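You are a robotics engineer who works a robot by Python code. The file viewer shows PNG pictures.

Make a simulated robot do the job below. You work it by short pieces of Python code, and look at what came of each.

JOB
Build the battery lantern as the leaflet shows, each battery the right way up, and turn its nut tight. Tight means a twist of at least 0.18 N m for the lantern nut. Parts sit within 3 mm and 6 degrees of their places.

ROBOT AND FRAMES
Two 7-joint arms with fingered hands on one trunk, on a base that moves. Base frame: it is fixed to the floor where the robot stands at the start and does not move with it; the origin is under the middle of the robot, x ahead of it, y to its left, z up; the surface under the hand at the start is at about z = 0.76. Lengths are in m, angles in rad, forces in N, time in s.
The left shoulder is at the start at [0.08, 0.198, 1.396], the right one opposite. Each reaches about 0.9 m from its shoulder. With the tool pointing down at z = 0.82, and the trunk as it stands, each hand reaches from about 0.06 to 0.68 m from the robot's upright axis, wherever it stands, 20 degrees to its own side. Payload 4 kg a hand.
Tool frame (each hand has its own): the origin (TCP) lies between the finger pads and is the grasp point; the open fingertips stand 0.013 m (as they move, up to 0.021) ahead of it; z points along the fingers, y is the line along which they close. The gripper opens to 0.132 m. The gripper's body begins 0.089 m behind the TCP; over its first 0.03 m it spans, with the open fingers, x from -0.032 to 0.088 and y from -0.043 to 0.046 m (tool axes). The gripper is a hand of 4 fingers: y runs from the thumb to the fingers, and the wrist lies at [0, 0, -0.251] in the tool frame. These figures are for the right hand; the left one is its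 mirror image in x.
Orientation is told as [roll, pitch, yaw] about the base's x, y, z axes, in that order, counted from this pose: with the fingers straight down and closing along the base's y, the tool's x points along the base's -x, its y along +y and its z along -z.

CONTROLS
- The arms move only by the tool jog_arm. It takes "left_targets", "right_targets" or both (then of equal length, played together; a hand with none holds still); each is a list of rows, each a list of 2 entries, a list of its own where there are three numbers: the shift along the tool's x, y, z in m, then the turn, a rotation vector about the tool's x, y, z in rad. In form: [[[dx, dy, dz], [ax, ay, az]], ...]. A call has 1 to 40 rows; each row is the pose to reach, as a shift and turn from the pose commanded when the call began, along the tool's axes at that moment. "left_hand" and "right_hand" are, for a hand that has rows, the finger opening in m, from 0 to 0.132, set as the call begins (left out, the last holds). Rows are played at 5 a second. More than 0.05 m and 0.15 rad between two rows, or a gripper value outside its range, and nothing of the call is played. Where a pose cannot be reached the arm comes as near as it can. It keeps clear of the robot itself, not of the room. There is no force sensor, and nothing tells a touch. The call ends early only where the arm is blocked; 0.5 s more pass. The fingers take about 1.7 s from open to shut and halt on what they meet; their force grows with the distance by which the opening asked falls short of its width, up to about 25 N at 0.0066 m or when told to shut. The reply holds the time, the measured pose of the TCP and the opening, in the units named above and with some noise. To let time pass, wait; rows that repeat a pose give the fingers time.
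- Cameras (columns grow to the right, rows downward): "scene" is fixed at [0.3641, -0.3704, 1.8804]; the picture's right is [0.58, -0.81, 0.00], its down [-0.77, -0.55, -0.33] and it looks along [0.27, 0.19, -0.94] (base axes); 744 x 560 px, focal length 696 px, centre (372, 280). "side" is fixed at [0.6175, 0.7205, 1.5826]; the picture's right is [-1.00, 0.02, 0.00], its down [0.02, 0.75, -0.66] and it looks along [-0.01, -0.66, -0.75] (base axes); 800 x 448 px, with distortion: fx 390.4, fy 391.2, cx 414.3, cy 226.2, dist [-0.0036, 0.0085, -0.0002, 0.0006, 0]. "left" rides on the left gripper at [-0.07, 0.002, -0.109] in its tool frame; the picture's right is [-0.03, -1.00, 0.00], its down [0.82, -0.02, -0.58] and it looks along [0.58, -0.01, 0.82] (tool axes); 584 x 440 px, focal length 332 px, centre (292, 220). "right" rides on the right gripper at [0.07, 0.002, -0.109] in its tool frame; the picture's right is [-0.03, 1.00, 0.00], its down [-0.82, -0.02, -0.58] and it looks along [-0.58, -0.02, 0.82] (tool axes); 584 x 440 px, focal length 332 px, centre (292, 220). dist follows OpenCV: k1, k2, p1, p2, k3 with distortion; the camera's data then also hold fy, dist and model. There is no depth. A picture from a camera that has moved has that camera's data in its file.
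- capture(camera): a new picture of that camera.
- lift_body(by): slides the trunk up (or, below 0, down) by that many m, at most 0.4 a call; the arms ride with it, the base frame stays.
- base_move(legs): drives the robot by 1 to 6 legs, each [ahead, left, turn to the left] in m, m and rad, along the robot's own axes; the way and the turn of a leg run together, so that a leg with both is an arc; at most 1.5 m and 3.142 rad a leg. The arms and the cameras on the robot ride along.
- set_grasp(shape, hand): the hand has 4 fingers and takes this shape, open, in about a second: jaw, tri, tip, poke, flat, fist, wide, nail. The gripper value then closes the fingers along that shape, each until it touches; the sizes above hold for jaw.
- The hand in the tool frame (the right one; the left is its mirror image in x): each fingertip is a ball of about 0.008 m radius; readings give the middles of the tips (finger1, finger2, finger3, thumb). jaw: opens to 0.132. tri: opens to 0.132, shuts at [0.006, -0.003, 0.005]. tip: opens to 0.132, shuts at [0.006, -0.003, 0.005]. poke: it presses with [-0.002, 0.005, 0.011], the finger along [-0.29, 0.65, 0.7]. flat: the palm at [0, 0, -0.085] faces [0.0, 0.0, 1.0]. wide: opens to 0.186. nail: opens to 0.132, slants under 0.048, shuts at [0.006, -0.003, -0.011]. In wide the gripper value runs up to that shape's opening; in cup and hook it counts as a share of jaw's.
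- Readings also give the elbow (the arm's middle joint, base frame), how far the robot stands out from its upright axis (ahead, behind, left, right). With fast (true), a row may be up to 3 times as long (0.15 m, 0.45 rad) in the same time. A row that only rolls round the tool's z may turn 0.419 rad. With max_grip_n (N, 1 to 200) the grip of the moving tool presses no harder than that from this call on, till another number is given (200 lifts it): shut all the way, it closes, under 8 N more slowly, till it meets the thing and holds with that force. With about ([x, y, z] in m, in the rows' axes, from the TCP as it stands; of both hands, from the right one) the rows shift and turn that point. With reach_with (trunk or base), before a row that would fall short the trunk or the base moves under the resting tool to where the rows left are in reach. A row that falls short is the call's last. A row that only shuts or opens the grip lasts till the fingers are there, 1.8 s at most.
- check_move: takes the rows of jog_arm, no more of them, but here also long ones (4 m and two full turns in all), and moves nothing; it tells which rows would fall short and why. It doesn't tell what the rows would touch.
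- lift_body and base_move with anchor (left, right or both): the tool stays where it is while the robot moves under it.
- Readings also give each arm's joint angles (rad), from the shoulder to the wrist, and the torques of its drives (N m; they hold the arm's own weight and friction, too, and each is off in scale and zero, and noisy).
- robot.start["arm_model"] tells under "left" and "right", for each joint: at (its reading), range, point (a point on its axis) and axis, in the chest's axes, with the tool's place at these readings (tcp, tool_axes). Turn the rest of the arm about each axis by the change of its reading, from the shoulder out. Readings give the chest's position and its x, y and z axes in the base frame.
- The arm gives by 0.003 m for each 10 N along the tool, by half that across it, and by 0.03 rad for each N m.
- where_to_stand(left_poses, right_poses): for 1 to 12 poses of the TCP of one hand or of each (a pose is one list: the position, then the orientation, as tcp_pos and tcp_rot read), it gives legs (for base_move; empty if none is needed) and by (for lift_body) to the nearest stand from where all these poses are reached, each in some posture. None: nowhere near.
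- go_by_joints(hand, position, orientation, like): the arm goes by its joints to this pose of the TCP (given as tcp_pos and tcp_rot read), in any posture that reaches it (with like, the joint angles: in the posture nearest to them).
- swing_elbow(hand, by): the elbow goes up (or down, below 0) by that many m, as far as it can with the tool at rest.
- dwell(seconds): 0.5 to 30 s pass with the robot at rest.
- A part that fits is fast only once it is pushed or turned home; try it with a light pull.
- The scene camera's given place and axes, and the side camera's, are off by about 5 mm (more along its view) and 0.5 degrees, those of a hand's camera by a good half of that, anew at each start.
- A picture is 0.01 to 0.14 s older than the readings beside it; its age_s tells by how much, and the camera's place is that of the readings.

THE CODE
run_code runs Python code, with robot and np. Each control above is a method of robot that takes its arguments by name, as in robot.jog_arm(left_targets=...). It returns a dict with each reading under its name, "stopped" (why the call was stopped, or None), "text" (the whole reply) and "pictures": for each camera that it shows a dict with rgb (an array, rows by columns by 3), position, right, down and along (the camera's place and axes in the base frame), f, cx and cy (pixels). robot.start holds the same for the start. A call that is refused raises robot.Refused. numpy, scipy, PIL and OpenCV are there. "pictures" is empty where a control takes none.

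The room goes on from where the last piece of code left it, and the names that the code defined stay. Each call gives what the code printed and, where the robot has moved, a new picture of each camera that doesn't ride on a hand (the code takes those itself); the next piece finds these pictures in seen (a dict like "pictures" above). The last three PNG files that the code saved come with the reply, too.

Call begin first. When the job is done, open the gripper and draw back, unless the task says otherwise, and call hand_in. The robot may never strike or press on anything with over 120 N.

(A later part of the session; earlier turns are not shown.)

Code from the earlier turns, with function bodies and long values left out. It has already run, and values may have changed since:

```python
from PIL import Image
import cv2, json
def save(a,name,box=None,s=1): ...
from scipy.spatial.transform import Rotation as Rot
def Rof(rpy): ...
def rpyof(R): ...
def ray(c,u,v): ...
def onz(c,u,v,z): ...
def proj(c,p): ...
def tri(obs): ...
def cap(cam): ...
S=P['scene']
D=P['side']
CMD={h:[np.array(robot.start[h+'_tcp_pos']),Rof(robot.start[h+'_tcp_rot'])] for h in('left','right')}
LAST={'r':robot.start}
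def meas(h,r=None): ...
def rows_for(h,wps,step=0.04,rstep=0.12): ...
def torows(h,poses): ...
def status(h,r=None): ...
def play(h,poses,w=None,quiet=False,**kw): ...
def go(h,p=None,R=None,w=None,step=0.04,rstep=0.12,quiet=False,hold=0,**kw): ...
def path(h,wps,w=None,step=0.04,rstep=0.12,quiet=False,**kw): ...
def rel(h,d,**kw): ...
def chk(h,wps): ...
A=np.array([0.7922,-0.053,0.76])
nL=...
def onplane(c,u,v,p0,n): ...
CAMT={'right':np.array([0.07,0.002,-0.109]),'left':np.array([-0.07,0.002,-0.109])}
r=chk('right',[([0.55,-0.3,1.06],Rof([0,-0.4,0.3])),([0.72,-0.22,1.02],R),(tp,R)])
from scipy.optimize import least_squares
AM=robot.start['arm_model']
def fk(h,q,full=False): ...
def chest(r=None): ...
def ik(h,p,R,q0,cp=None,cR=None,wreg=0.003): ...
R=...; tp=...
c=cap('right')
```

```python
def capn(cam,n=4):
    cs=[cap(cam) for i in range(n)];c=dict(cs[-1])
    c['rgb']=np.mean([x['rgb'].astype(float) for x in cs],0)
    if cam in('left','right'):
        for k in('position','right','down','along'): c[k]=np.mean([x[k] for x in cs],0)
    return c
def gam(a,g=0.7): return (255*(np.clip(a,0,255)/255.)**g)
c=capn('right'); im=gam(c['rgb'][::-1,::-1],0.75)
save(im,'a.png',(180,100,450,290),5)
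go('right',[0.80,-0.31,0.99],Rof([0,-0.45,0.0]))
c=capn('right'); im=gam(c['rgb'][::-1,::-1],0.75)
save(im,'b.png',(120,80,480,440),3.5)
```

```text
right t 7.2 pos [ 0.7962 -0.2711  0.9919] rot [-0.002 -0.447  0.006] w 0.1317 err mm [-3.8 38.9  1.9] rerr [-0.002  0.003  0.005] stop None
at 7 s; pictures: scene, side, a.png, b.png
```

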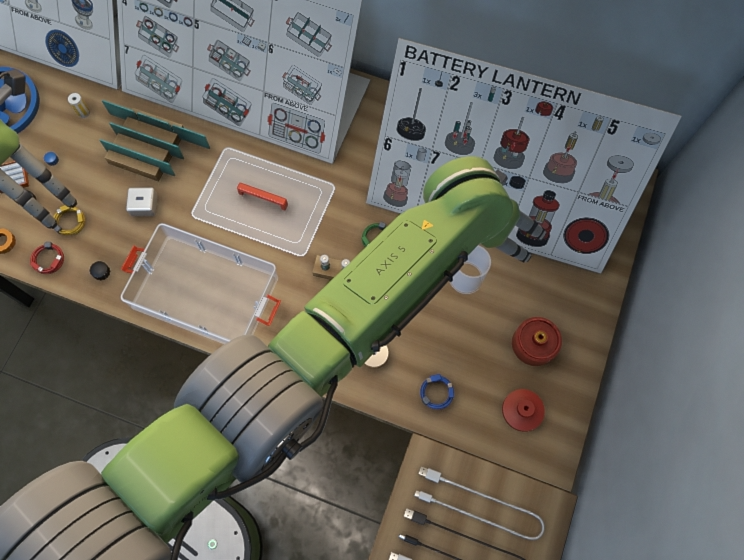

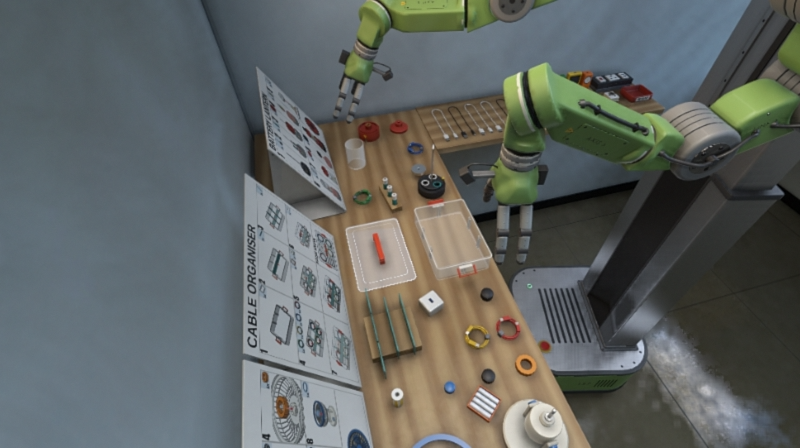

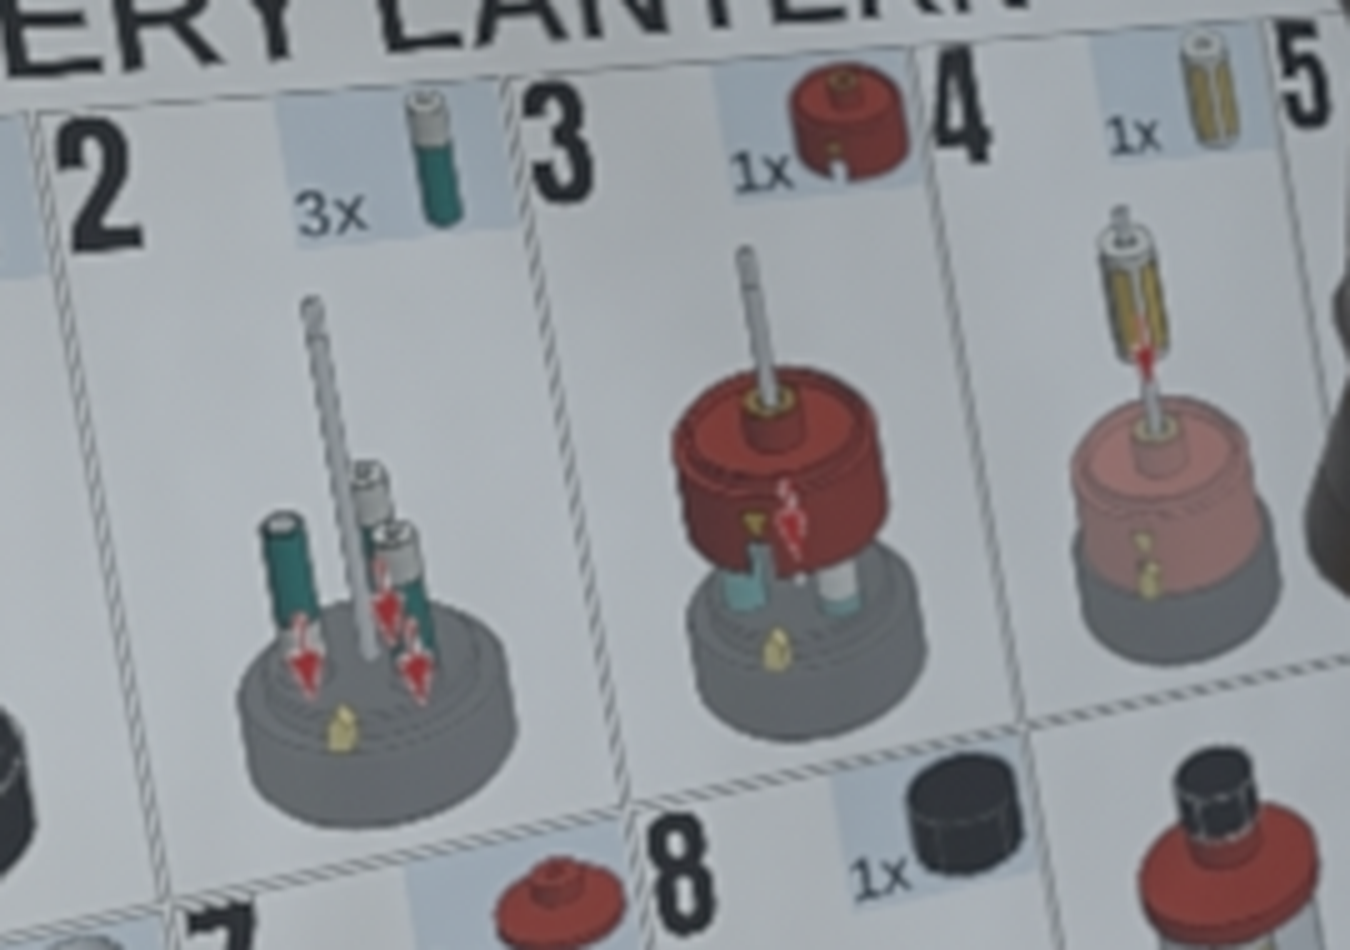

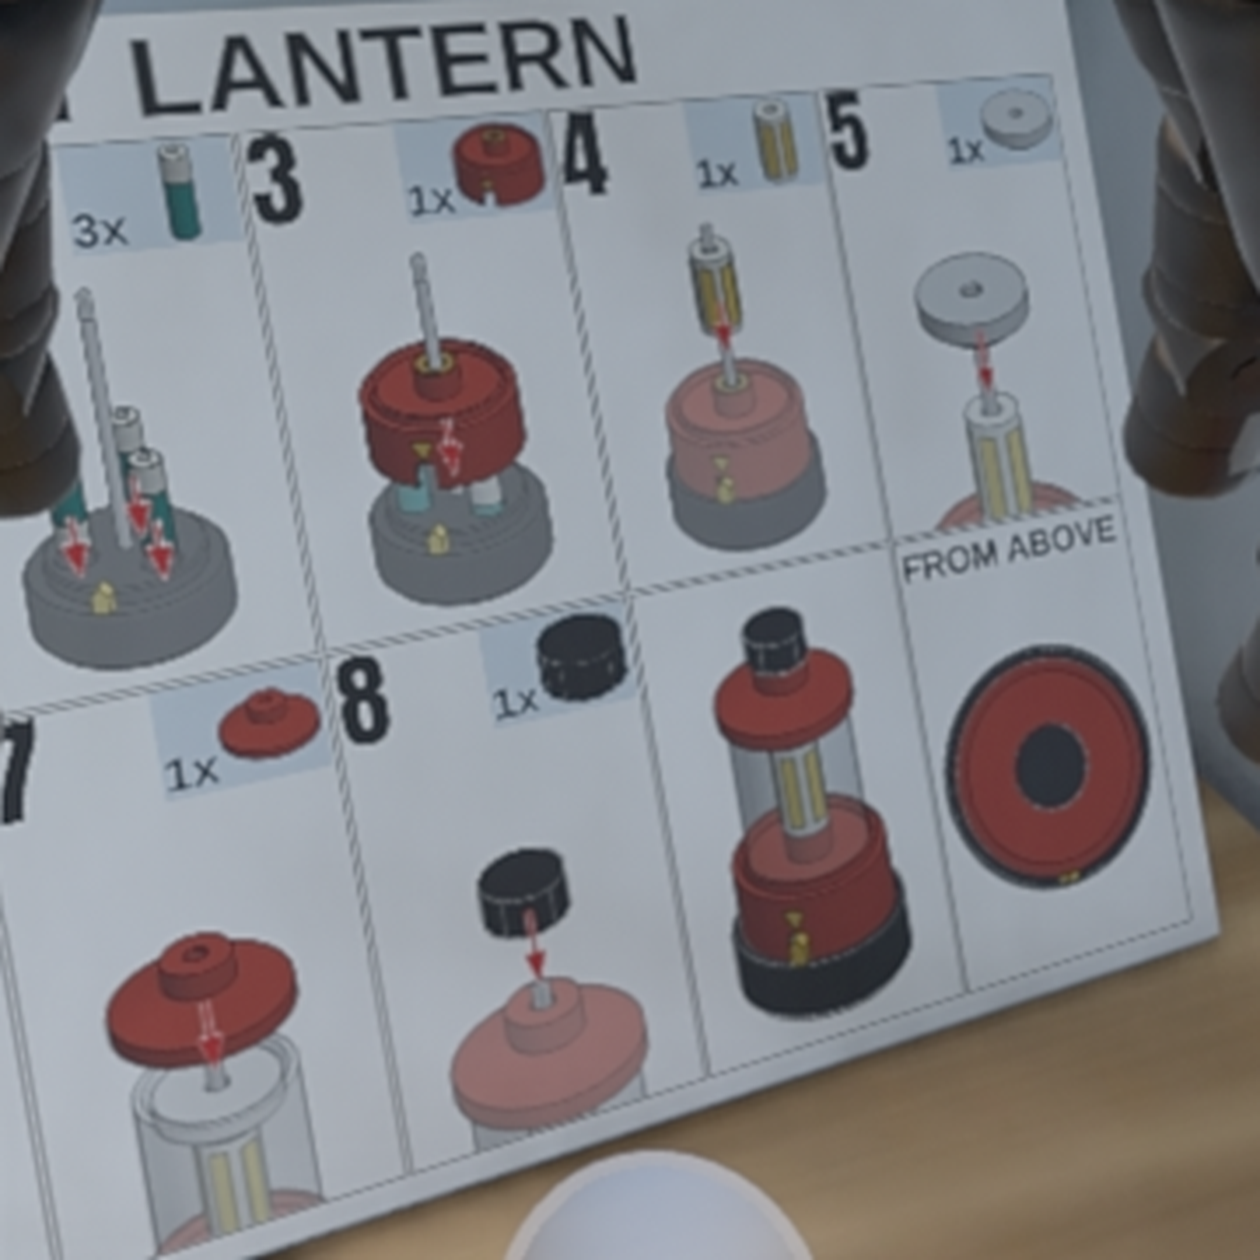

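```python
print(LAST['r']['text']); print([k for k in LAST['r']])
```

```text
t: 7.2
left_tcp_pos: [0.4483, 0.2516, 1.0481]
left_tcp_rot: [0.0, 0.002, 0.001]
left_width: 0.1319
left_shape: jaw
left_fingertips: [[-0.0178, 0.0742, 0.0053], [0.0178, 0.0738, 0.0047], [0.0182, -0.0742, 0.0052], [-0.0179, -0.0744, 0.0053]]
left_joint angles: [0.143, -0.464, 1.381, 1.112, 1.955, 2.742, -2.901]
left_joint torques: [-0.21, 6.36, 10.37, 5.09, 0.06, 0.01, -0.05]
left_elbow: [0.157, 0.2121, 1.1977]
right_tcp_pos: [0.7962, -0.2711, 0.9919]
right_tcp_rot: [-0.002, -0.447, 0.006]
right_width: 0.1317
right_shape: jaw
right_fingertips: [[0.018, 0.0739, 0.0055], [-0.0179, 0.0745, 0.0053], [-0.0182, -0.0741, 0.0052], [0.0176, -0.0732, 0.0046]]
right_joint angles: [0.124, 1.058, -0.08, 0.525, 2.861, 1.243, 1.08]
right_joint torques: [0.92, 15.77, 10.09, 9.47, -0.17, -0.54, -0.05]
right_elbow: [0.3809, -0.2362, 1.2741]
right hand out of reach, approached as far as the arm can: row 3 (row 3: joint 5 at its end (1 is at the shoulder); short by 0.008 m and 0.0 rad)
right joints allow a turn about the tool's z of: [1.92, -4.014]
trunk travel left (down, up): [-0.832, 0.008]
robot x, y, heading: [-0.0021, -0.0016, -0.001]
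stands out: [0.826, 0.275, 0.334, 0.355]
chest position: [0.0039, -0.0006, 1.4229]
chest axes: [[1.0, 0.0, -0.0029], [0.0, 1.0, -0.0002], [0.0029, 0.0002, 1.0]]
['stopped', 'text', 't', 'left_tcp_pos', 'left_tcp_rot', 'left_width', 'left_shape', 'left_fingertips', 'left_joint angles', 'left_joint torques', 'left_elbow', 'right_tcp_pos', 'right_tcp_rot', 'right_width', 'right_shape', 'right_fingertips', 'right_joint angles', 'right_joint torques', 'right_elbow', 'right hand out of reach, approached as far as the arm can', "right joints allow a turn about the tool's z of", 'trunk travel left (down, up)', 'robot x, y, heading', 'stands out', 'chest position', 'chest axes', 'pictures']
at 7 s; pictures: none, as the robot has not moved
```

```python
def play(h,poses,w=None,quiet=False,**kw):
    for k in range(0,len(poses),40):
        ch=poses[k:k+40]
        a={h+'_targets':torows(h,ch)}
        if w is not None and k==0: a[h+'_hand']=float(w)
        r=robot.jog_arm(**a,**kw); LAST['r']=r
        CMD[h]=[ch[-1][0].copy(),ch[-1][1].copy()]
        std=('left_','right_','t:','trunk travel','robot x','stands out','chest ','left joints allow','right joints allow')
        ex=[l for l in r['text'].split('\n') if not l.startswith(std)]
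        if ex: print('NOTE',ex)
        if r['stopped'] or any('out of reach' in l for l in ex):
            print('STOPPED',r['stopped']); status(h); CMD[h]=list(meas(h,r)); raise RuntimeError('move ended short')
    if not quiet: status(h)
    return r
CMD['right']=list(meas('right'))
path('right',[([0.70,-0.22,1.03],Rof([0,-0.3,0])),([0.47,-0.15,1.0],Rof([0,0,0]))])
V=[]
def view(h,n=4):
    c=capn(h,n); c['h']=h; V.append(c); return c
c=view('right'); save(c['rgb'][::-1,::-1],'a.png',s=2)
```

```text
right t 9.9 pos [ 0.47   -0.147   0.9996] rot [ 0.004 -0.006 -0.004] w 0.1317 err mm [ 0.   3.  -0.4] rerr [ 0.004 -0.006 -0.004] stop None
at 10 s; pictures: scene, side, a.png
```

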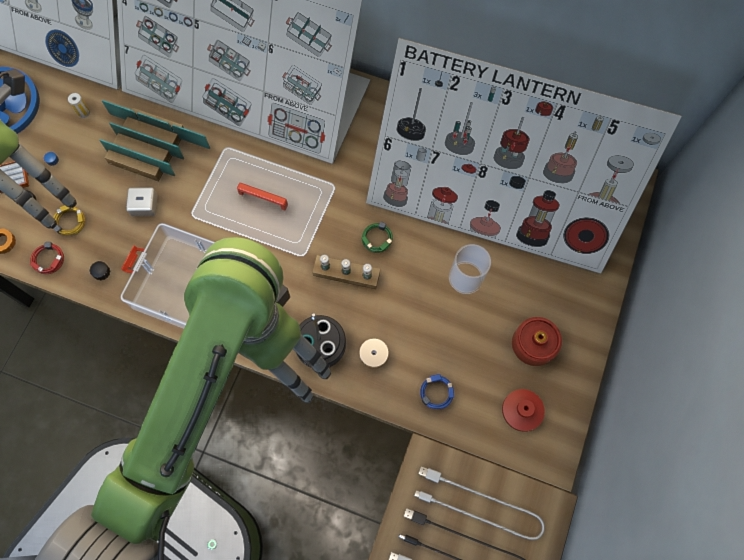

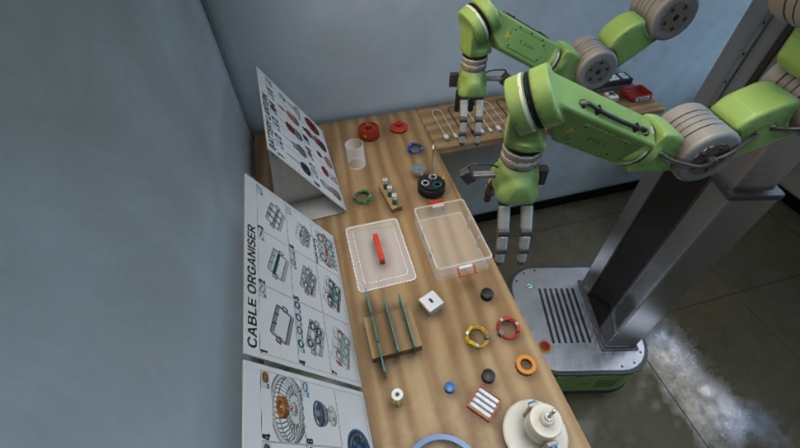

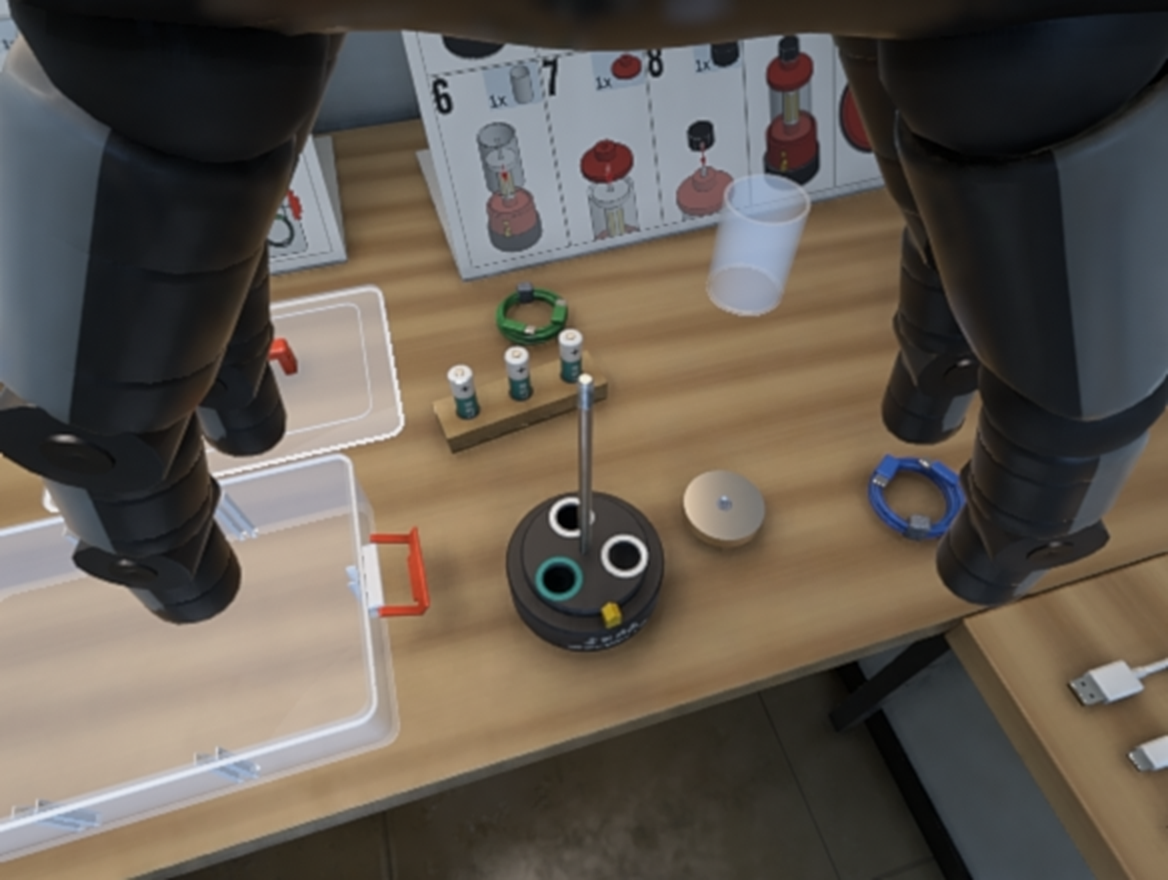

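```python
W,H=584,440
def unflip(u,v,s=2,x0=0,y0=0): # pixel in a flipped, scaled picture -> raw
    return W-(x0+u/s),H-(y0+v/s)
rodtop=tri([(S,313.5,315.5),(V[0],*unflip(586,379)),(D,433,146)]);print(rodtop)
def tcp_from_cam(c,h):
    # nominal camera axes in tool frame
    if h=='right': Cn=CN['right']
    else: Cn=CN['left']
    Rc=np.array([c['right'],c['down'],c['along']]).T
    R=Rc@Cn.T; U,_,Vt=np.linalg.svd(R);R=U@Vt
    return c['position']-R@CAMT[h],R
CN={}
for h in('left','right'):
    cs=[];ts=[]
    for i in range(6):
        r=robot.dwell(seconds=0.5);LAST['r']=r;c=cap(h);p,R=meas(h,r)
        cs.append(R.T@np.array([c['right'],c['down'],c['along']]).T);ts.append(R.T@(c['position']-p))
        print(p,r[h+'_tcp_rot'],c['position'])
    CN[h]=np.mean(cs,0);print(CN[h],np.mean(ts,0),np.std(ts,0))
```

```text
(array([ 0.5453, -0.1456,  0.9321]), [0.0061, 0.0053, 0.0037])
[0.449  0.2501 1.0478] [0.0, 0.002, 0.001] [0.5176 0.2532 1.1567]
[0.4495 0.2501 1.0475] [0.0, 0.002, 0.001] [0.5181 0.2532 1.1565]
[0.4495 0.2501 1.0475] [0.0, 0.002, 0.001] [0.5187 0.2531 1.1568]
[0.4494 0.2501 1.0475] [0.0, 0.002, 0.001] [0.5185 0.2531 1.1569]
[0.4494 0.2501 1.0476] [0.0, 0.002, 0.001] [0.5186 0.2531 1.1569]
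[0.4495 0.2501 1.0475] [0.0, 0.002, 0.001] [0.5186 0.2531 1.1568]
[[-0.0252  0.8162  0.5773]
 [-0.9997 -0.0204 -0.0149]
 [-0.0004 -0.5775  0.8164]] [-0.0688  0.003  -0.1093] [0.0003 0.     0.0002]
[ 0.4692 -0.1484  0.999 ] [0.004, -0.004, -0.004] [ 0.3981 -0.1453  1.1076]
[ 0.4691 -0.1484  0.999 ] [0.004, -0.004, -0.004] [ 0.3981 -0.1453  1.1076]
[ 0.4692 -0.1484  0.9991] [0.004, -0.004, -0.004] [ 0.3981 -0.1453  1.1076]
[ 0.4692 -0.1484  0.9991] [0.004, -0.004, -0.004] [ 0.3981 -0.1453  1.1076]
[ 0.4692 -0.1484  0.9991] [0.004, -0.004, -0.004] [ 0.3981 -0.1453  1.1076]
[ 0.4692 -0.1484  0.999 ] [0.004, -0.004, -0.004] [ 0.3981 -0.1453  1.1076]
[[-0.0265 -0.817  -0.5761]
 [ 0.9996 -0.0209 -0.0163]
 [ 0.0012 -0.5763  0.8173]] [ 0.0707  0.0033 -0.1088] [0. 0. 0.]
at 16 s; pictures: scene, side
```

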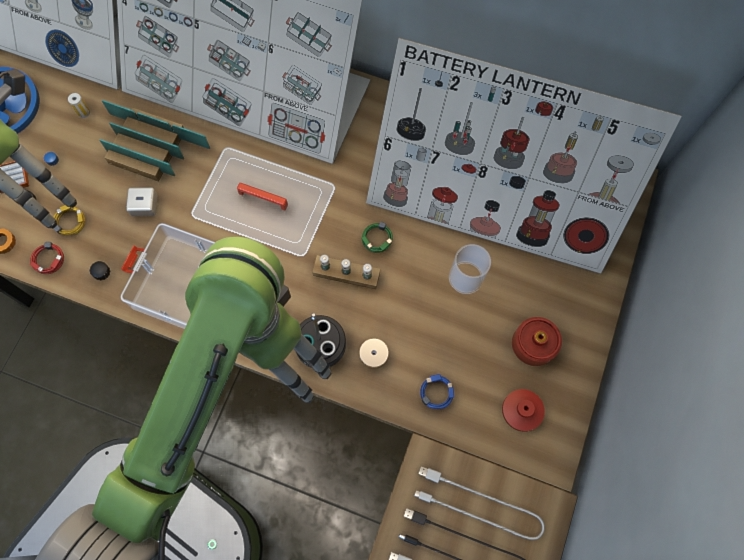

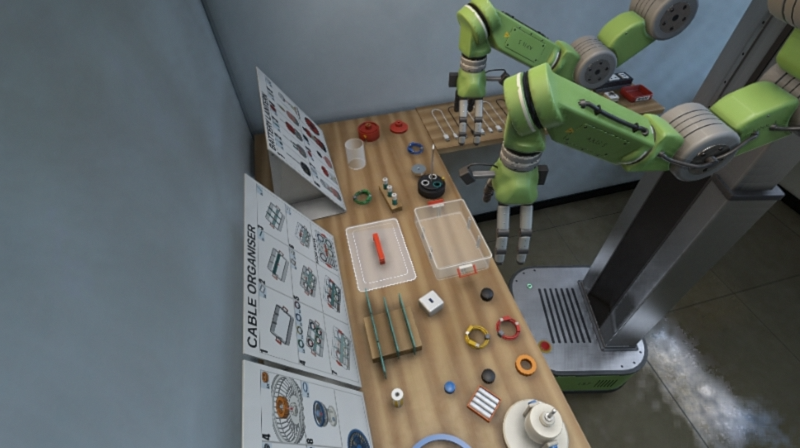

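```python
def view(h,n=3,settle=True):
    if settle: LAST['r']=robot.dwell(seconds=0.5)
    c=capn(h,n); c['h']=h; c['tcp']=meas(h); c['cmd']=[x.copy() for x in CMD[h]]; V.append(c); return c
V=[];view('right')
def lookpose(h,target,rpy,z):
    R=Rof(rpy);al=R@CN[h][:,2];off=R@CAMT[h]
    cz=z+off[2];s=(target[2]-cz)/al[2]
    return np.array(target)-al*s-off,R
T0=[0.575,-0.135,0.79]
cands=[([0,0,0.6],0.99),([0,0,1.3],0.99),([0,0,2.0],0.99),([0,0.25,0.3],0.99),([0,-0.2,0.3],0.985),([0,0,-0.6],0.99),([0,0,-1.2],0.99)]
wps=[lookpose('right',T0,*c) for c in cands]
for w in wps: print(w[0])
chk('right',wps)
```

```text
[ 0.4507 -0.215   0.99  ]
[ 0.5315 -0.2763  0.99  ]
[ 0.6327 -0.2711  0.99  ]
[ 0.4954 -0.1558  0.99  ]
[ 0.3685 -0.1938  0.985 ]
[ 0.4553 -0.0481  0.99  ]
[0.5253 0.0043 0.99  ]
every row is in reach
right fingertips at the last pose, as now bent (base frame): [[0.589, 0.049, 0.985], [0.602, 0.016, 0.985], [0.464, -0.037, 0.984], [0.451, -0.004, 0.984]]
at 17 s; pictures: scene, side
```

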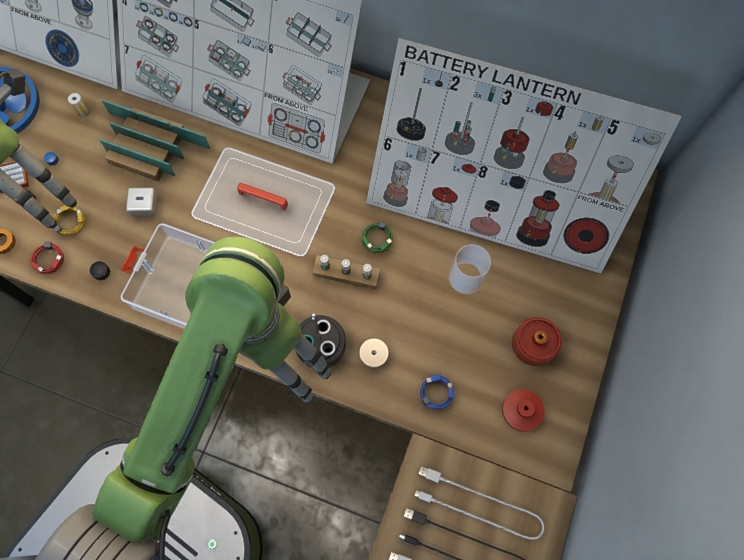

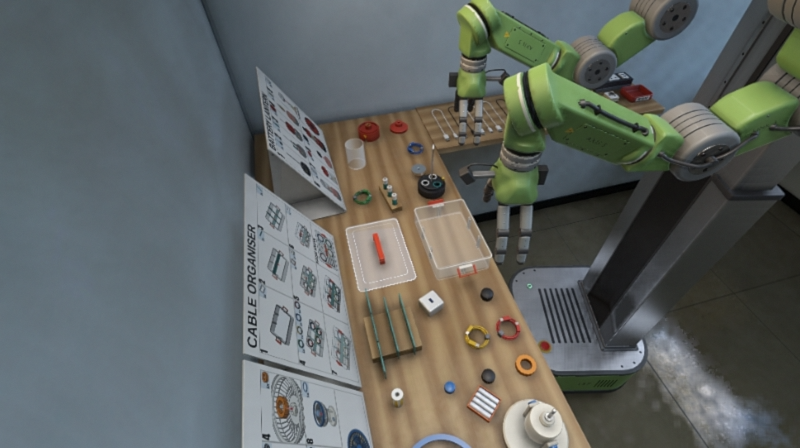

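```python
go('left',[0.45,0.33,1.05],Rof([0,0,0.3]))
for w in wps:
    go('right',*w); view('right')
def sheet(ims,name,cols=2):
    ims=[np.clip(i,0,255).astype(np.uint8) for i in ims]
    while len(ims)%cols: ims.append(np.zeros_like(ims[0]))
    save(np.vstack([np.hstack(ims[i:i+cols]) for i in range(0,len(ims),cols)]),name)
sheet([v['rgb'] for v in V[:4]],'a.png');sheet([v['rgb'] for v in V[4:]],'b.png')
for v in V:
    p,R=v['tcp'];print(R.T@(v['position']-p), v['cmd'][1].T@(v['position']-v['cmd'][0]))
```

```text
left t 18.3 pos [0.4481 0.3315 1.0492] rot [0.003 0.004 0.302] w 0.1319 err mm [-1.9  1.5 -0.8] rerr [0.002 0.005 0.002] stop None
right t 19.9 pos [ 0.4498 -0.2129  0.9898] rot [-0.002 -0.005  0.595] w 0.1317 err mm [-0.9  2.1 -0.2] rerr [ 0.001 -0.005 -0.005] stop None
right t 23.0 pos [ 0.5315 -0.2752  0.9874] rot [-0.001 -0.002  1.293] w 0.1317 err mm [ 0.   1.1 -2.6] rerr [ 0.002 -0.002 -0.007] stop None
right t 25.2 pos [ 0.6322 -0.2713  0.9888] rot [ 0.    -0.005  1.993] w 0.1317 err mm [-0.5 -0.2 -1.2] rerr [ 0.005  0.002 -0.007] stop None
right t 29.1 pos [ 0.4963 -0.1537  0.989 ] rot [0.   0.25 0.29] w 0.1317 err mm [ 0.9  2.1 -1. ] rerr [ 0.    0.   -0.01] stop None
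right t 30.9 pos [ 0.3688 -0.1912  0.9842] rot [-0.002 -0.206  0.298] w 0.1317 err mm [ 0.3  2.6 -0.8] rerr [-0.    -0.006 -0.002] stop None
right t 33.7 pos [ 0.4562 -0.045   0.9895] rot [ 0.     0.002 -0.608] w 0.1317 err mm [ 0.9  3.1 -0.5] rerr [ 0.001  0.002 -0.008] stop None
right t 35.8 pos [0.5259 0.0069 0.9882] rot [ 0.002 -0.001 -1.209] w 0.1317 err mm [ 0.6  2.6 -1.8] rerr [-0.    -0.002 -0.009] stop None
[ 0.0707  0.0033 -0.1088] [ 0.0719  0.0047 -0.1076]
[ 0.0713  0.0011 -0.1076] [ 0.0713  0.0034 -0.1069]
[ 0.0687  0.0021 -0.1087] [ 0.0677  0.0034 -0.1063]
[ 0.0688  0.0022 -0.1078] [ 0.0686  0.0035 -0.1063]
[ 0.0711  0.0031 -0.1071] [ 0.0689  0.0046 -0.1063]
[ 0.0716  0.0017 -0.1084] [ 0.0709  0.0045 -0.107 ]
[ 0.0692  0.0013 -0.1089] [ 0.0709  0.0037 -0.1072]
[ 0.0695  0.001  -0.1074] [ 0.0721  0.0032 -0.1056]
at 36 s; pictures: scene, side, a.png, b.png
```

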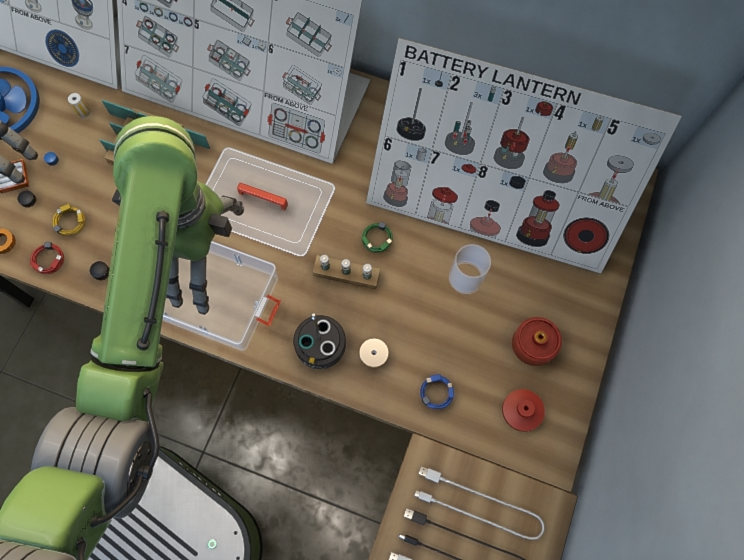

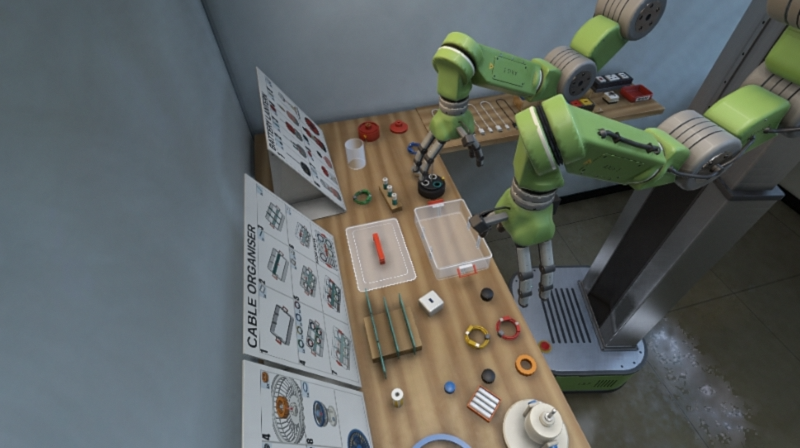

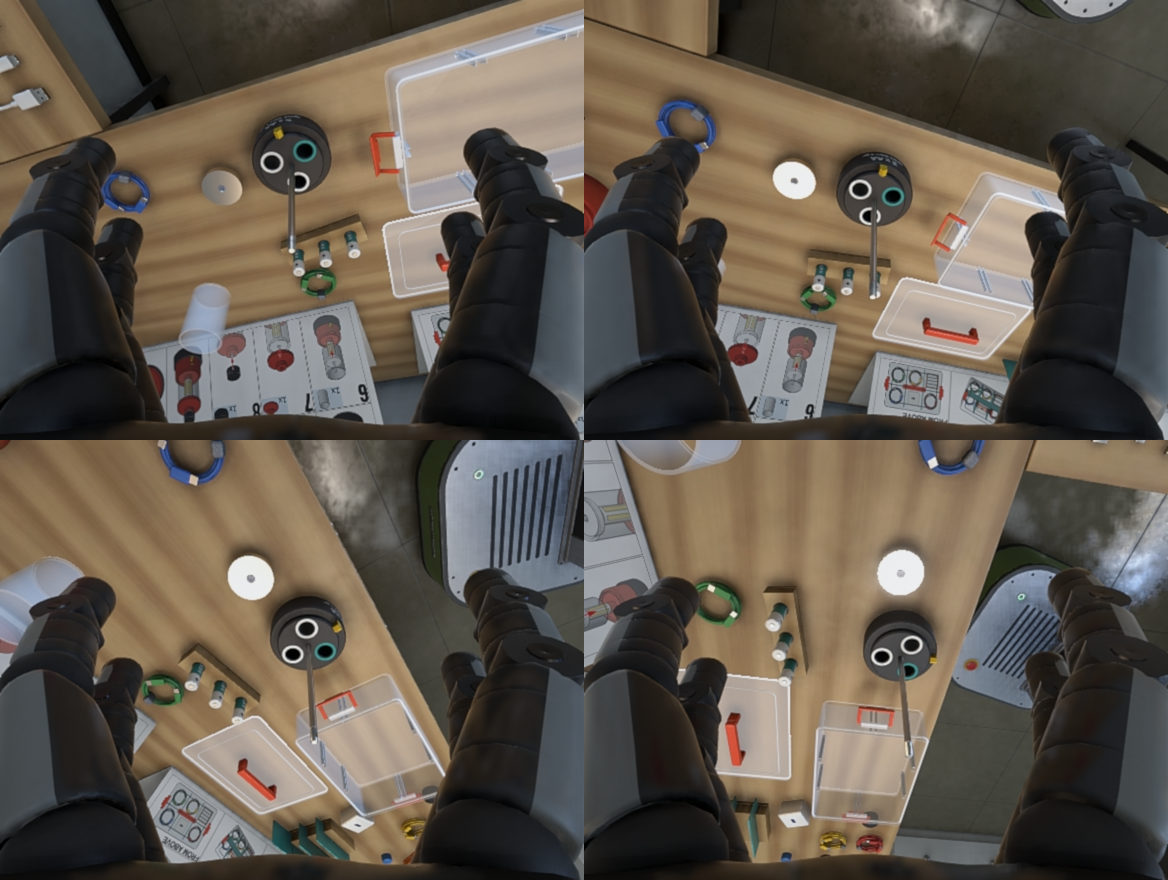

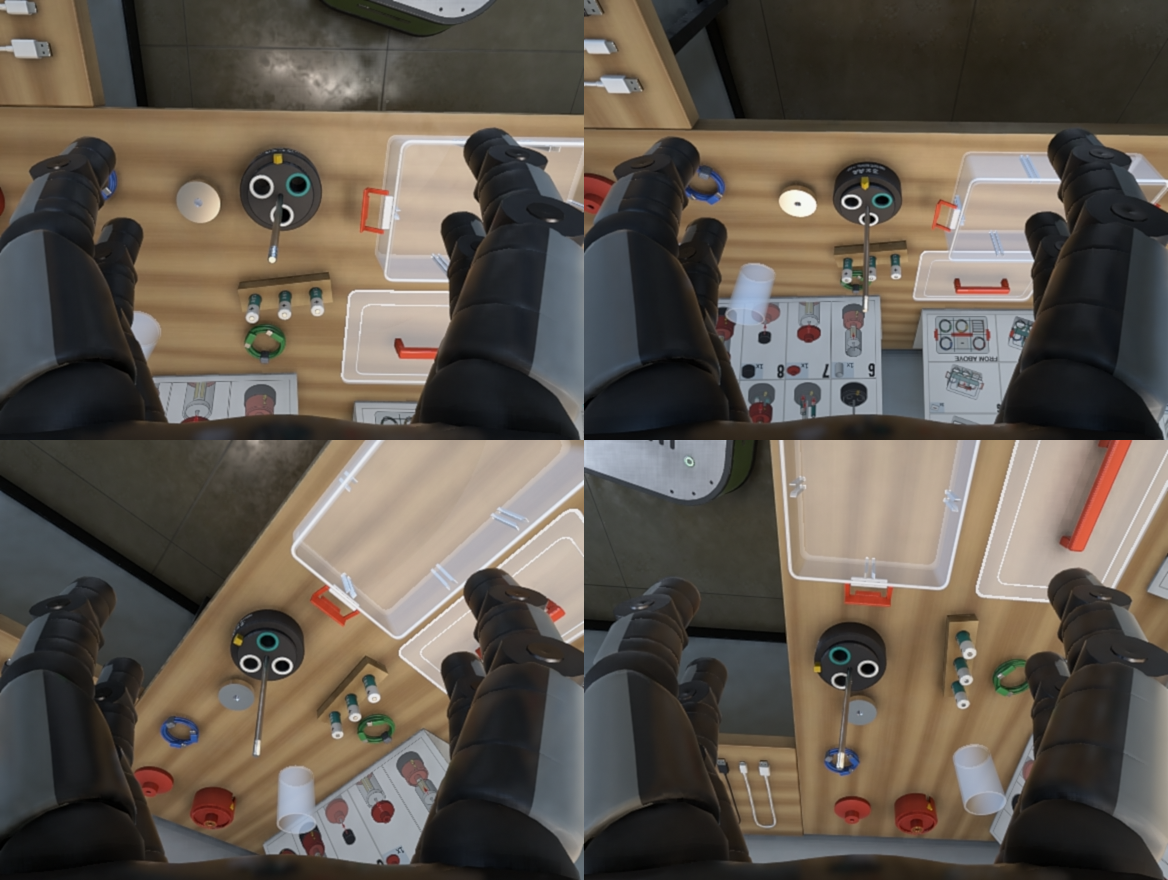

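```python
def fingermask(h):
    m=np.zeros((H,W),np.uint8)
    poly=np.array([(0,0),(584,0),(584,165),(540,150),(500,120),(455,125),(455,200),(435,215),(440,330),(410,415),(180,420),(150,330),(150,215),(122,205),(122,135),(70,130),(20,170),(0,215)])
    cv2.fillPoly(m,[poly],255)
    return m if h=='right' else m[:,::-1].copy()
sift=cv2.SIFT_create(contrastThreshold=0.015)
def feats(v):
    g=cv2.cvtColor(np.clip(v['rgb'],0,255).astype(np.uint8),cv2.COLOR_RGB2GRAY)
    g=cv2.resize(g,None,fx=2,fy=2,interpolation=cv2.INTER_CUBIC)
    k,d=sift.detectAndCompute(g,cv2.resize(fingermask(v['h']),None,fx=2,fy=2))
    v['kp']=(np.array([x.pt for x in k])+0.5-0.25)/2; v['de']=d
def rays(Rc,uv,f=332.5): 
    d=np.c_[(uv[:,0]-292)/f,(uv[:,1]-220)/f,np.ones(len(uv))]@Rc.T;return d/np.linalg.norm(d,axis=1)[:,None]
def camR(v): 
    U,_,Vt=np.linalg.svd(np.array([v['right'],v['down'],v['along']]).T);return U@Vt
def epi(o1,d1,o2,d2):
    b=o2-o1;n=np.cross(d1,d2);n1=np.cross(b,d1);n2=np.cross(b,d2)
    return (n@b)/np.sqrt((n1**2).sum(1)+(n2**2).sum(1))*332.5
def matchall(V):
    M=[];bf=cv2.BFMatcher()
    for v in V:
        if 'kp' not in v: feats(v)
    for i in range(len(V)):
        for j in range(i+1,len(V)):
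            ms=[m for m,n in bf.knnMatch(V[i]['de'],V[j]['de'],k=2) if m.distance<0.75*n.distance]
            if len(ms)<4: continue
            a=V[i]['kp'][[m.queryIdx for m in ms]];b=V[j]['kp'][[m.trainIdx for m in ms]]
            e=epi(V[i]['position'],rays(camR(V[i]),a),V[j]['position'],rays(camR(V[j]),b))
            ok=abs(e)<6
            if ok.sum()>=4: M.append((i,j,a[ok],b[ok]))
    return M
M=matchall(V);print([(i,j,len(a)) for i,j,a,b in M])
def calib(V,M,src='cam',per=False,sp=0.0007,sr=0.002):
    hs=sorted(set(v['h'] for v in V))
    def pose(x,k):
        v=V[k];m=x[6*hs.index(v['h']):][:6]
        if src=='cam': o,Rc=v['position'],camR(v)
        else:
            p,R=v[src];o,Rc=p+R@CAMT[v['h']],R@CN[v['h']]
        o=o+Rc@m[:3];Rc=Rc@Rot.from_rotvec(m[3:6]).as_matrix()
        if per:
            d=x[6*len(hs)+6*k:][:6];o=o+d[:3];Rc=Rot.from_rotvec(d[3:]).as_matrix()@Rc
        return o,Rc
    def f(x):
        ps=[pose(x,k) for k in range(len(V))]
        r=[epi(ps[i][0],rays(ps[i][1],a),ps[j][0],rays(ps[j][1],b))/0.3 for i,j,a,b in M]
        r.append(x[:6*len(hs)]/np.tile([.003]*3+[.006]*3,len(hs)))
        if per: r.append(x[6*len(hs):]/np.tile([sp]*3+[sr]*3,len(V)))
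        return np.concatenate(r)
    s=least_squares(f,np.zeros(6*len(hs)+(6*len(V) if per else 0)),loss='soft_l1',x_scale=0.001)
    n=sum(len(m[2]) for m in M)
    print(src,per,'median px',np.median(abs(s.fun[:n]))*0.3,'mount',s.x[:6*len(hs)]*1000)
    if per: print(np.round(s.x[6*len(hs):].reshape(-1,6)*1000,1))
    return s.x
for src in('cam','tcp','cmd'): calib(V,M,src)
x=calib(V,M,'cam',True)
```

```text
[(0, 1, 122), (0, 2, 29), (0, 3, 15), (0, 4, 107), (0, 5, 119), (0, 6, 104), (0, 7, 11), (1, 2, 162), (1, 3, 31), (1, 4, 85), (1, 5, 197), (1, 6, 50), (1, 7, 5), (2, 3, 41), (2, 4, 43), (2, 5, 84), (2, 6, 10), (2, 7, 11), (3, 4, 20), (3, 5, 11), (3, 6, 16), (3, 7, 7), (4, 5, 51), (4, 6, 39), (4, 7, 19), (5, 6, 54), (5, 7, 6), (6, 7, 56)]
cam False median px 0.49958320934556033 mount [ 2.0067  4.0284 -3.8189 -4.7272 -4.3109  1.7902]
tcp False median px 0.44346321495151503 mount [ 0.3266 -1.5673 -1.5352 -3.0656  1.51   -9.4891]
cmd False median px 0.49428293941540036 mount [ 1.6347 -3.7131  2.2788 -7.8998 -3.6952 -0.575 ]
cam True median px 0.23561521516383843 mount [ 1.7589 -1.0193  0.8215 -1.2714 -2.0679 -2.3507]
[[ 0.  -1.   0.3  0.4  1.1  0.8]
 [ 1.3  0.   2.7  1.4  6.4  4.5]
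 [-0.2  0.4 -0.2 -0.6 -0.6 -3.5]
 [-0.3 -0.4 -0.4  0.6 -0.3 -0.2]
 [-0.  -0.   0.  -0.8 -3.9  1.4]
 [ 0.3  0.1 -0.  -0.4  0.7  0.8]
 [-2.9  0.5 -6.2 -1.8 -9.1 -0.6]
 [ 0.4  0.1  0.3  1.1  0.3 -2.8]]
at 36 s; pictures: none, as the robot has not moved
```

```python
from scipy.sparse import lil_matrix
def tracks(V,M,minlen=3):
    par={}
    def find(a):
        while par.setdefault(a,a)!=a: par[a]=par[par[a]];a=par[a]
        return a
    for i,j,a,b in M:
        for p,q in zip(a,b): par[find((i,round(p[0],2),round(p[1],2)))]=find((j,round(q[0],2),round(q[1],2)))
    G={}
    for k in list(par): G.setdefault(find(k),[]).append(k)
    T=[]
    for g in G.values():
        if len(g)>=minlen and len(set(x[0] for x in g))==len(g):
            p,res=tri([(V[i],u,v) for i,u,v in g])
            if max(res)<0.006 and 0.7<p[2]<1.2: T.append((p,g))
    return T
def ba(V,T,src='cam',per=True,sp=0.0007,sr=0.002,sig=0.35,verbose=True):
    hs=sorted(set(v['h'] for v in V));nh=6*len(hs);nv=6*len(V)
    ob=np.array([(k,i,u,v) for k,(p,g) in enumerate(T) for i,u,v in g]);ki=ob[:,0].astype(int);vi=ob[:,1].astype(int)
    def pose(x,k):
        v=V[k];m=x[6*hs.index(v['h']):][:6]
        if src=='cam': o,Rc=v['position'],camR(v)
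        else:
            p,R=v[src];o,Rc=p+R@CAMT[v['h']],R@CN[v['h']]
        o=o+Rc@m[:3];Rc=Rc@Rot.from_rotvec(m[3:6]).as_matrix()
        d=x[nh+6*k:][:6];return o+d[:3],Rot.from_rotvec(d[3:]).as_matrix()@Rc
    def poses(x):
        ps=[pose(x,k) for k in range(len(V))];return np.array([p[0] for p in ps]),np.array([p[1] for p in ps])
    def res(O,RR,X):
        q=np.einsum('nji,nj->ni',RR[vi],X[ki]-O[vi]);return np.c_[292+332.5*q[:,0]/q[:,2],220+332.5*q[:,1]/q[:,2]]-ob[:,2:]
    x=np.zeros(nh+nv);X=np.array([p for p,g in T]);pri=1/np.r_[np.tile([.003]*3+[.006]*3,len(hs)),np.tile([sp]*3+[sr]*3,len(V))*(1 if per else 1e-3)]
    for it in range(25):
        O,RR=poses(x);r=res(O,RR,X);e=np.linalg.norm(r,axis=1);sc=max(0.6,3*0.7**it);w=np.repeat(1/np.sqrt(1+(e/sc)**2)/sig,2)
        J=np.zeros((2*len(ob),len(x)+3*len(X)))
        for a in range(len(x)):
            y=x.copy();y[a]+=1e-6;J[:,a]=(res(*poses(y),X)-r).ravel()/1e-6
        for a in range(3):
            Y=X.copy();Y[:,a]+=1e-6;d=(res(O,RR,Y)-r)/1e-6
            for b in range(2): J[2*np.arange(len(ob))+b,len(x)+3*ki+a]=d[:,b]
        Jw=J*w[:,None];Hs=Jw.T@Jw;g=Jw.T@(r.ravel()*w);Hs[np.arange(len(x)),np.arange(len(x))]+=pri**2;g[:len(x)]+=pri**2*x
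        Hs+=np.eye(len(Hs))*1;d=-np.linalg.solve(Hs,g);x+=d[:len(x)];X+=d[len(x):].reshape(-1,3)
    print(src,per,'median px',np.median(e),'mount',x[:nh]*1000,'sd',np.sqrt(np.diag(np.linalg.inv(Hs))[:nh])*1000)
    if per and verbose: print(np.round(x[nh:].reshape(-1,6)*1000,1))
    return x,X,poses(x)
T=tracks(V,M);print(len(T))
for src in('cam','tcp','cmd'):
    ba(V,T,src,False);ba(V,T,src,True)
```

```text
169
cam False median px 0.4380756359429836 mount [ 0.801   2.6607 -3.0901 -3.2851 -0.781  -4.3772] sd [0.362  0.3239 0.6755 0.6138 0.9217 1.236 ]
cam True median px 0.19413156439215495 mount [ 1.5249 -0.1249 -0.7559 -2.3643 -2.4678 -0.5179] sd [0.9558 1.1653 2.6345 1.3361 2.5217 3.2802]
[[ 0.  -0.6 -0.3 -0.5 -0.1 -0.4]
 [-0.6  0.8  0.3  1.7  0.9  2. ]
 [ 0.1 -0.1 -0.2 -0.2 -1.3 -0.7]
 [-0.3 -0.2 -0.2 -0.7  0.3  1.7]
 [ 0.6 -0.   0.5 -0.6 -1.4 -0.3]
 [ 0.6 -0.2 -0.1  0.6  0.7  0.2]
 [-0.7  0.  -0.5 -0.5  1.6 -0.1]
 [ 0.3  0.3  0.5 -0.4 -0.6 -2. ]]
tcp False median px 0.3358644122350641 mount [ 1.9225  0.5292 -1.7682 -2.0221 -1.5164 -7.8614] sd [0.3193 0.2921 0.608  0.5518 0.8016 1.0912]
tcp True median px 0.19164276749307085 mount [ 1.7729  0.0645  0.1573 -3.2268 -2.7083  0.0117] sd [0.9536 1.1647 2.6315 1.3342 2.5175 3.2859]
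[[-0.1  0.2  0.3 -0.6  1.4 -1. ]
 [-0.5 -0.6 -0.2 -2.  -0.6  0.9]
 [ 0.4  0.6  0.1  0.5 -1.2  0.3]
 [-0.2  0.2 -0.4  0.2  0.5  0.7]
 [-0.3  0.3 -0.   1.8 -0.  -2.4]
 [ 0.  -0.7 -0.  -0.2  0.6  0.6]
 [ 0.1 -0.1 -0.1 -0.2 -0.1  1.6]
 [ 0.5  0.1  0.4 -0.7 -1.1 -1.4]]
cmd False median px 0.3432344751803078 mount [ 0.939  -3.7597  1.1012 -9.2236 -2.0527 -2.8081] sd [0.3342 0.3129 0.6547 0.6236 0.8353 1.1535]
cmd True median px 0.18860096214728936 mount [ 0.9398  0.3523 -0.9093 -3.7127 -0.9973 -1.0188] sd [0.9569 1.1731 2.6432 1.3385 2.5257 3.2936]
[[-0.9 -0.   0.4  0.9 -0.6 -0.1]
 [-1.1 -0.7  0.7 -1.1 -3.2  1.5]
 [ 0.5  0.6 -0.3 -0.1 -0.8 -0.1]
 [-0.4 -0.  -0.4  0.3  1.3 -0.6]
 [ 0.6  0.5 -0.3  0.5  2.8 -1. ]
 [ 0.8 -0.5  0.3 -0.8 -0.8  1.7]
 [-0.3 -0.1 -0.6 -0.4  2.   0.3]
 [ 0.7  0.3  0.3  0.6 -1.9 -2.1]]
at 36 s; pictures: none, as the robot has not moved
```

```python
from scipy.ndimage import map_coordinates, gaussian_filter
from PIL import ImageDraw
MOUNT={'right':np.array([1.6,0,-0.4,-2.8,-2.5,-0.3])/1000,'left':np.zeros(6)}
def avgpose(v):
    h=v['h'];p,R=v['tcp'];o1,R1=p+R@CAMT[h],R@CN[h];o2,R2=v['position'],camR(v)
    U,_,Vt=np.linalg.svd(R1+R2);return (o1+o2)/2,U@Vt
# make CN orthonormal and consistent with the stated axes
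for h in CN:
    U,_,Vt=np.linalg.svd(CN[h]);CN[h]=U@Vt
print(np.mean([v['tcp'][1].T@camR(v) for v in V],0),CN['right'],np.mean([v['tcp'][1].T@(v['position']-v['tcp'][0]) for v in V],0))
U,_,Vt=np.linalg.svd(np.mean([v['tcp'][1].T@camR(v) for v in V],0));CN['right']=U@Vt
CAMT['right']=np.array([0.0701,0.002,-0.1085]);CAMT['left']=np.array([-0.0701,0.002,-0.1085])
def mkcam(o,Rc,rgb,**k): return dict(position=o,right=Rc[:,0],down=Rc[:,1],along=Rc[:,2],f=332.5,cx=292.,cy=220.,rgb=rgb,**k)
def raw_avg(v):
    o,Rc=avgpose(v);w=dict(v);w.update(position=o,right=Rc[:,0],down=Rc[:,1],along=Rc[:,2]);return w
VA=[raw_avg(v) for v in V]
x,X,(O,RR)=ba(VA,T,'cam',True,0.0005,0.0015);MOUNT['right']=x[:6]
CV=[mkcam(O[k],RR[k],V[k]['rgb']) for k in range(len(V))]
def cal(v):
    o,Rc=avgpose(v);m=MOUNT[v['h']];h=v['h']
    Rt=Rc@CN[h].T;pt=o-Rt@CAMT[h]
    return mkcam(o+Rc@m[:3],Rc@Rot.from_rotvec(m[3:]).as_matrix(),v['rgb'],h=h,tcp=(pt,Rt),cmd=v['cmd'],raw=v)
def circ(c,r,n=(0,0,1),N=48):
    n=np.array(n,float);n/=np.linalg.norm(n);a=np.cross(n,[0,1,0] if abs(n[1])<0.9 else [1,0,0]);a/=np.linalg.norm(a);b=np.cross(n,a)
    t=np.arange(N)*2*np.pi/N;return np.array(c)+r*(np.outer(np.cos(t),a)+np.outer(np.sin(t),b))
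def zoom(c,center,half=40,s=6,curves=(),g=0.8,flip=False,pts=()):
    if len(center)==3: center=proj(c,center)
    x0,y0=int(round(center[0]-half)),int(round(center[1]-half))
    im=Image.fromarray(gam(c['rgb'],g).astype(np.uint8)).crop((x0,y0,x0+2*half,y0+2*half)).resize((int(2*half*s),int(2*half*s)),Image.BICUBIC)
    d=ImageDraw.Draw(im);cols=[(255,0,0),(0,255,0),(0,160,255),(255,0,255),(255,255,0)]
    for k,cv in enumerate(curves):
        for q in (proj(c,np.atleast_2d(cv))-[x0,y0])*s: d.ellipse([q[0]-1,q[1]-1,q[0]+1,q[1]+1],fill=cols[k%5])
    d.text((2,2),f'{x0},{y0} s{s}',fill=(255,255,0))
    a=np.array(im);return a[::-1,::-1] if flip else a
def edges(c,P3,ctr,rng=2.5,pol=0,chan=None,minmag=6):
    uv=proj(c,P3);t=np.roll(uv,-1,0)-np.roll(uv,1,0);n=np.c_[t[:,1],-t[:,0]];n/=np.linalg.norm(n,axis=1)[:,None]
    n*=np.sign(((uv-proj(c,ctr))*n).sum(1))[:,None]
    return edge_search(c,uv,n,rng,pol,chan,minmag)
def edge_search(c,uv,n,rng=2.5,pol=0,chan=None,minmag=6):
    s=np.arange(-rng-0.5,rng+0.51,0.25);q=uv[:,None,:]+s[None,:,None]*n[:,None,:]
    img=c['rgb'].astype(float)
    chs=[img@np.array(chan,float)] if chan is not None else ([img.mean(2)] if pol else [img[...,k] for k in range(3)])
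    pr=[map_coordinates(i,[q[...,1]-0.5,q[...,0]-0.5],order=1,mode='nearest') for i in chs]
    gs=[p[:,4:]-p[:,:-4] for p in pr];ss=s[2:-2]
    g=gs[0]*pol if pol else np.sqrt(np.mean([x**2 for x in gs],0))
    k=g.argmax(1);mag=g.max(1);wg=np.clip(g-0.6*mag[:,None],0,None)*(abs(ss[None]-ss[k][:,None])<=1.5)
    off=(wg*ss).sum(1)/np.maximum(wg.sum(1),1e-9)
    ok=(mag>minmag)&(k>0)&(k<len(ss)-1)&(uv[:,0]>2)&(uv[:,0]<c['rgb'].shape[1]-2)&(uv[:,1]>2)&(uv[:,1]<c['rgb'].shape[0]-2)
    return uv+off[:,None]*n,n,ok
def fitcirc(cams,c0,r0,pol=0,chan=None,rngs=(3,2,1.5),fix=(),n=(0,0,1),sel=None,minmag=6,quiet=False):
    x=np.r_[c0,r0].astype(float);free=[i for i in range(4) if i not in fix]
    for rng in rngs:
        E=[]
        for c in cams:
            P3=circ(x[:3],x[3],n);e,nn,ok=edges(c,P3,x[:3],rng,pol,chan,minmag)
            if sel is not None: ok&=sel(c,P3,x[:3])
            E.append((e,nn,ok))
        def f(y):
            z=x.copy();z[free]=y;P3=circ(z[:3],z[3],n)
            return np.concatenate([((proj(c,P3)-e)*nn).sum(1)[ok] for c,(e,nn,ok) in zip(cams,E)])
        s=least_squares(f,x[free],loss='cauchy',f_scale=0.4,x_scale=1e-3);x[free]=s.x
    if not quiet: print('circle',np.round(x*1000,2),'n',len(s.fun),'med',round(float(np.median(abs(s.fun))),2))
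    return x
hA=tri([(CV[0],271.5,162),(CV[4],261,186),(CV[6],282,225)]);hB=tri([(CV[0],298,182),(CV[4],281,214),(CV[6],250,223)])
hT=tri([(CV[0],305,151),(CV[4],298,184),(CV[6],267,201)]);print(hA,hB,hT)
sheet([zoom(c,[0.54,-0.14,0.79],55,5) for c in CV[:6]],'a.png',3)
```

```text
[[-0.0251 -0.8161 -0.5774]
 [ 0.9997 -0.0203 -0.0149]
 [ 0.0004 -0.5776  0.8163]] [[-0.0265 -0.817  -0.5761]
 [ 0.9996 -0.021  -0.0163]
 [ 0.0012 -0.5763  0.8172]] [ 0.0701  0.002  -0.1081]
cam True median px 0.18764544066347993 mount [ 1.5638  0.1952 -0.5006 -1.9263 -3.0749  0.1235] sd [0.8546 0.9594 2.446  1.1367 2.2575 2.9442]
[[ 0.  -0.2 -0.  -0.6  0.6 -0.8]
 [-0.5  0.1  0.1 -0.1  0.1  1.4]
 [ 0.3  0.2 -0.   0.2 -1.2 -0.2]
 [-0.2 -0.  -0.3 -0.3  0.4  1. ]
 [ 0.1  0.2  0.2  0.7 -0.8 -1.3]
 [ 0.2 -0.3 -0.1  0.1  0.6  0.2]
 [-0.3  0.  -0.3 -0.2  0.9  0.6]
 [ 0.3  0.1  0.3 -0.5 -0.9 -1.2]]
(array([ 0.5715, -0.168 ,  0.7575]), [0.0078, 0.0135, 0.0205]) (array([ 0.5419, -0.1466,  0.8408]), [0.005, 0.0112, 0.0154]) (array([ 0.5352, -0.1363,  0.7973]), [0.0006, 0.0003, 0.0004])
at 36 s; pictures: a.png
```

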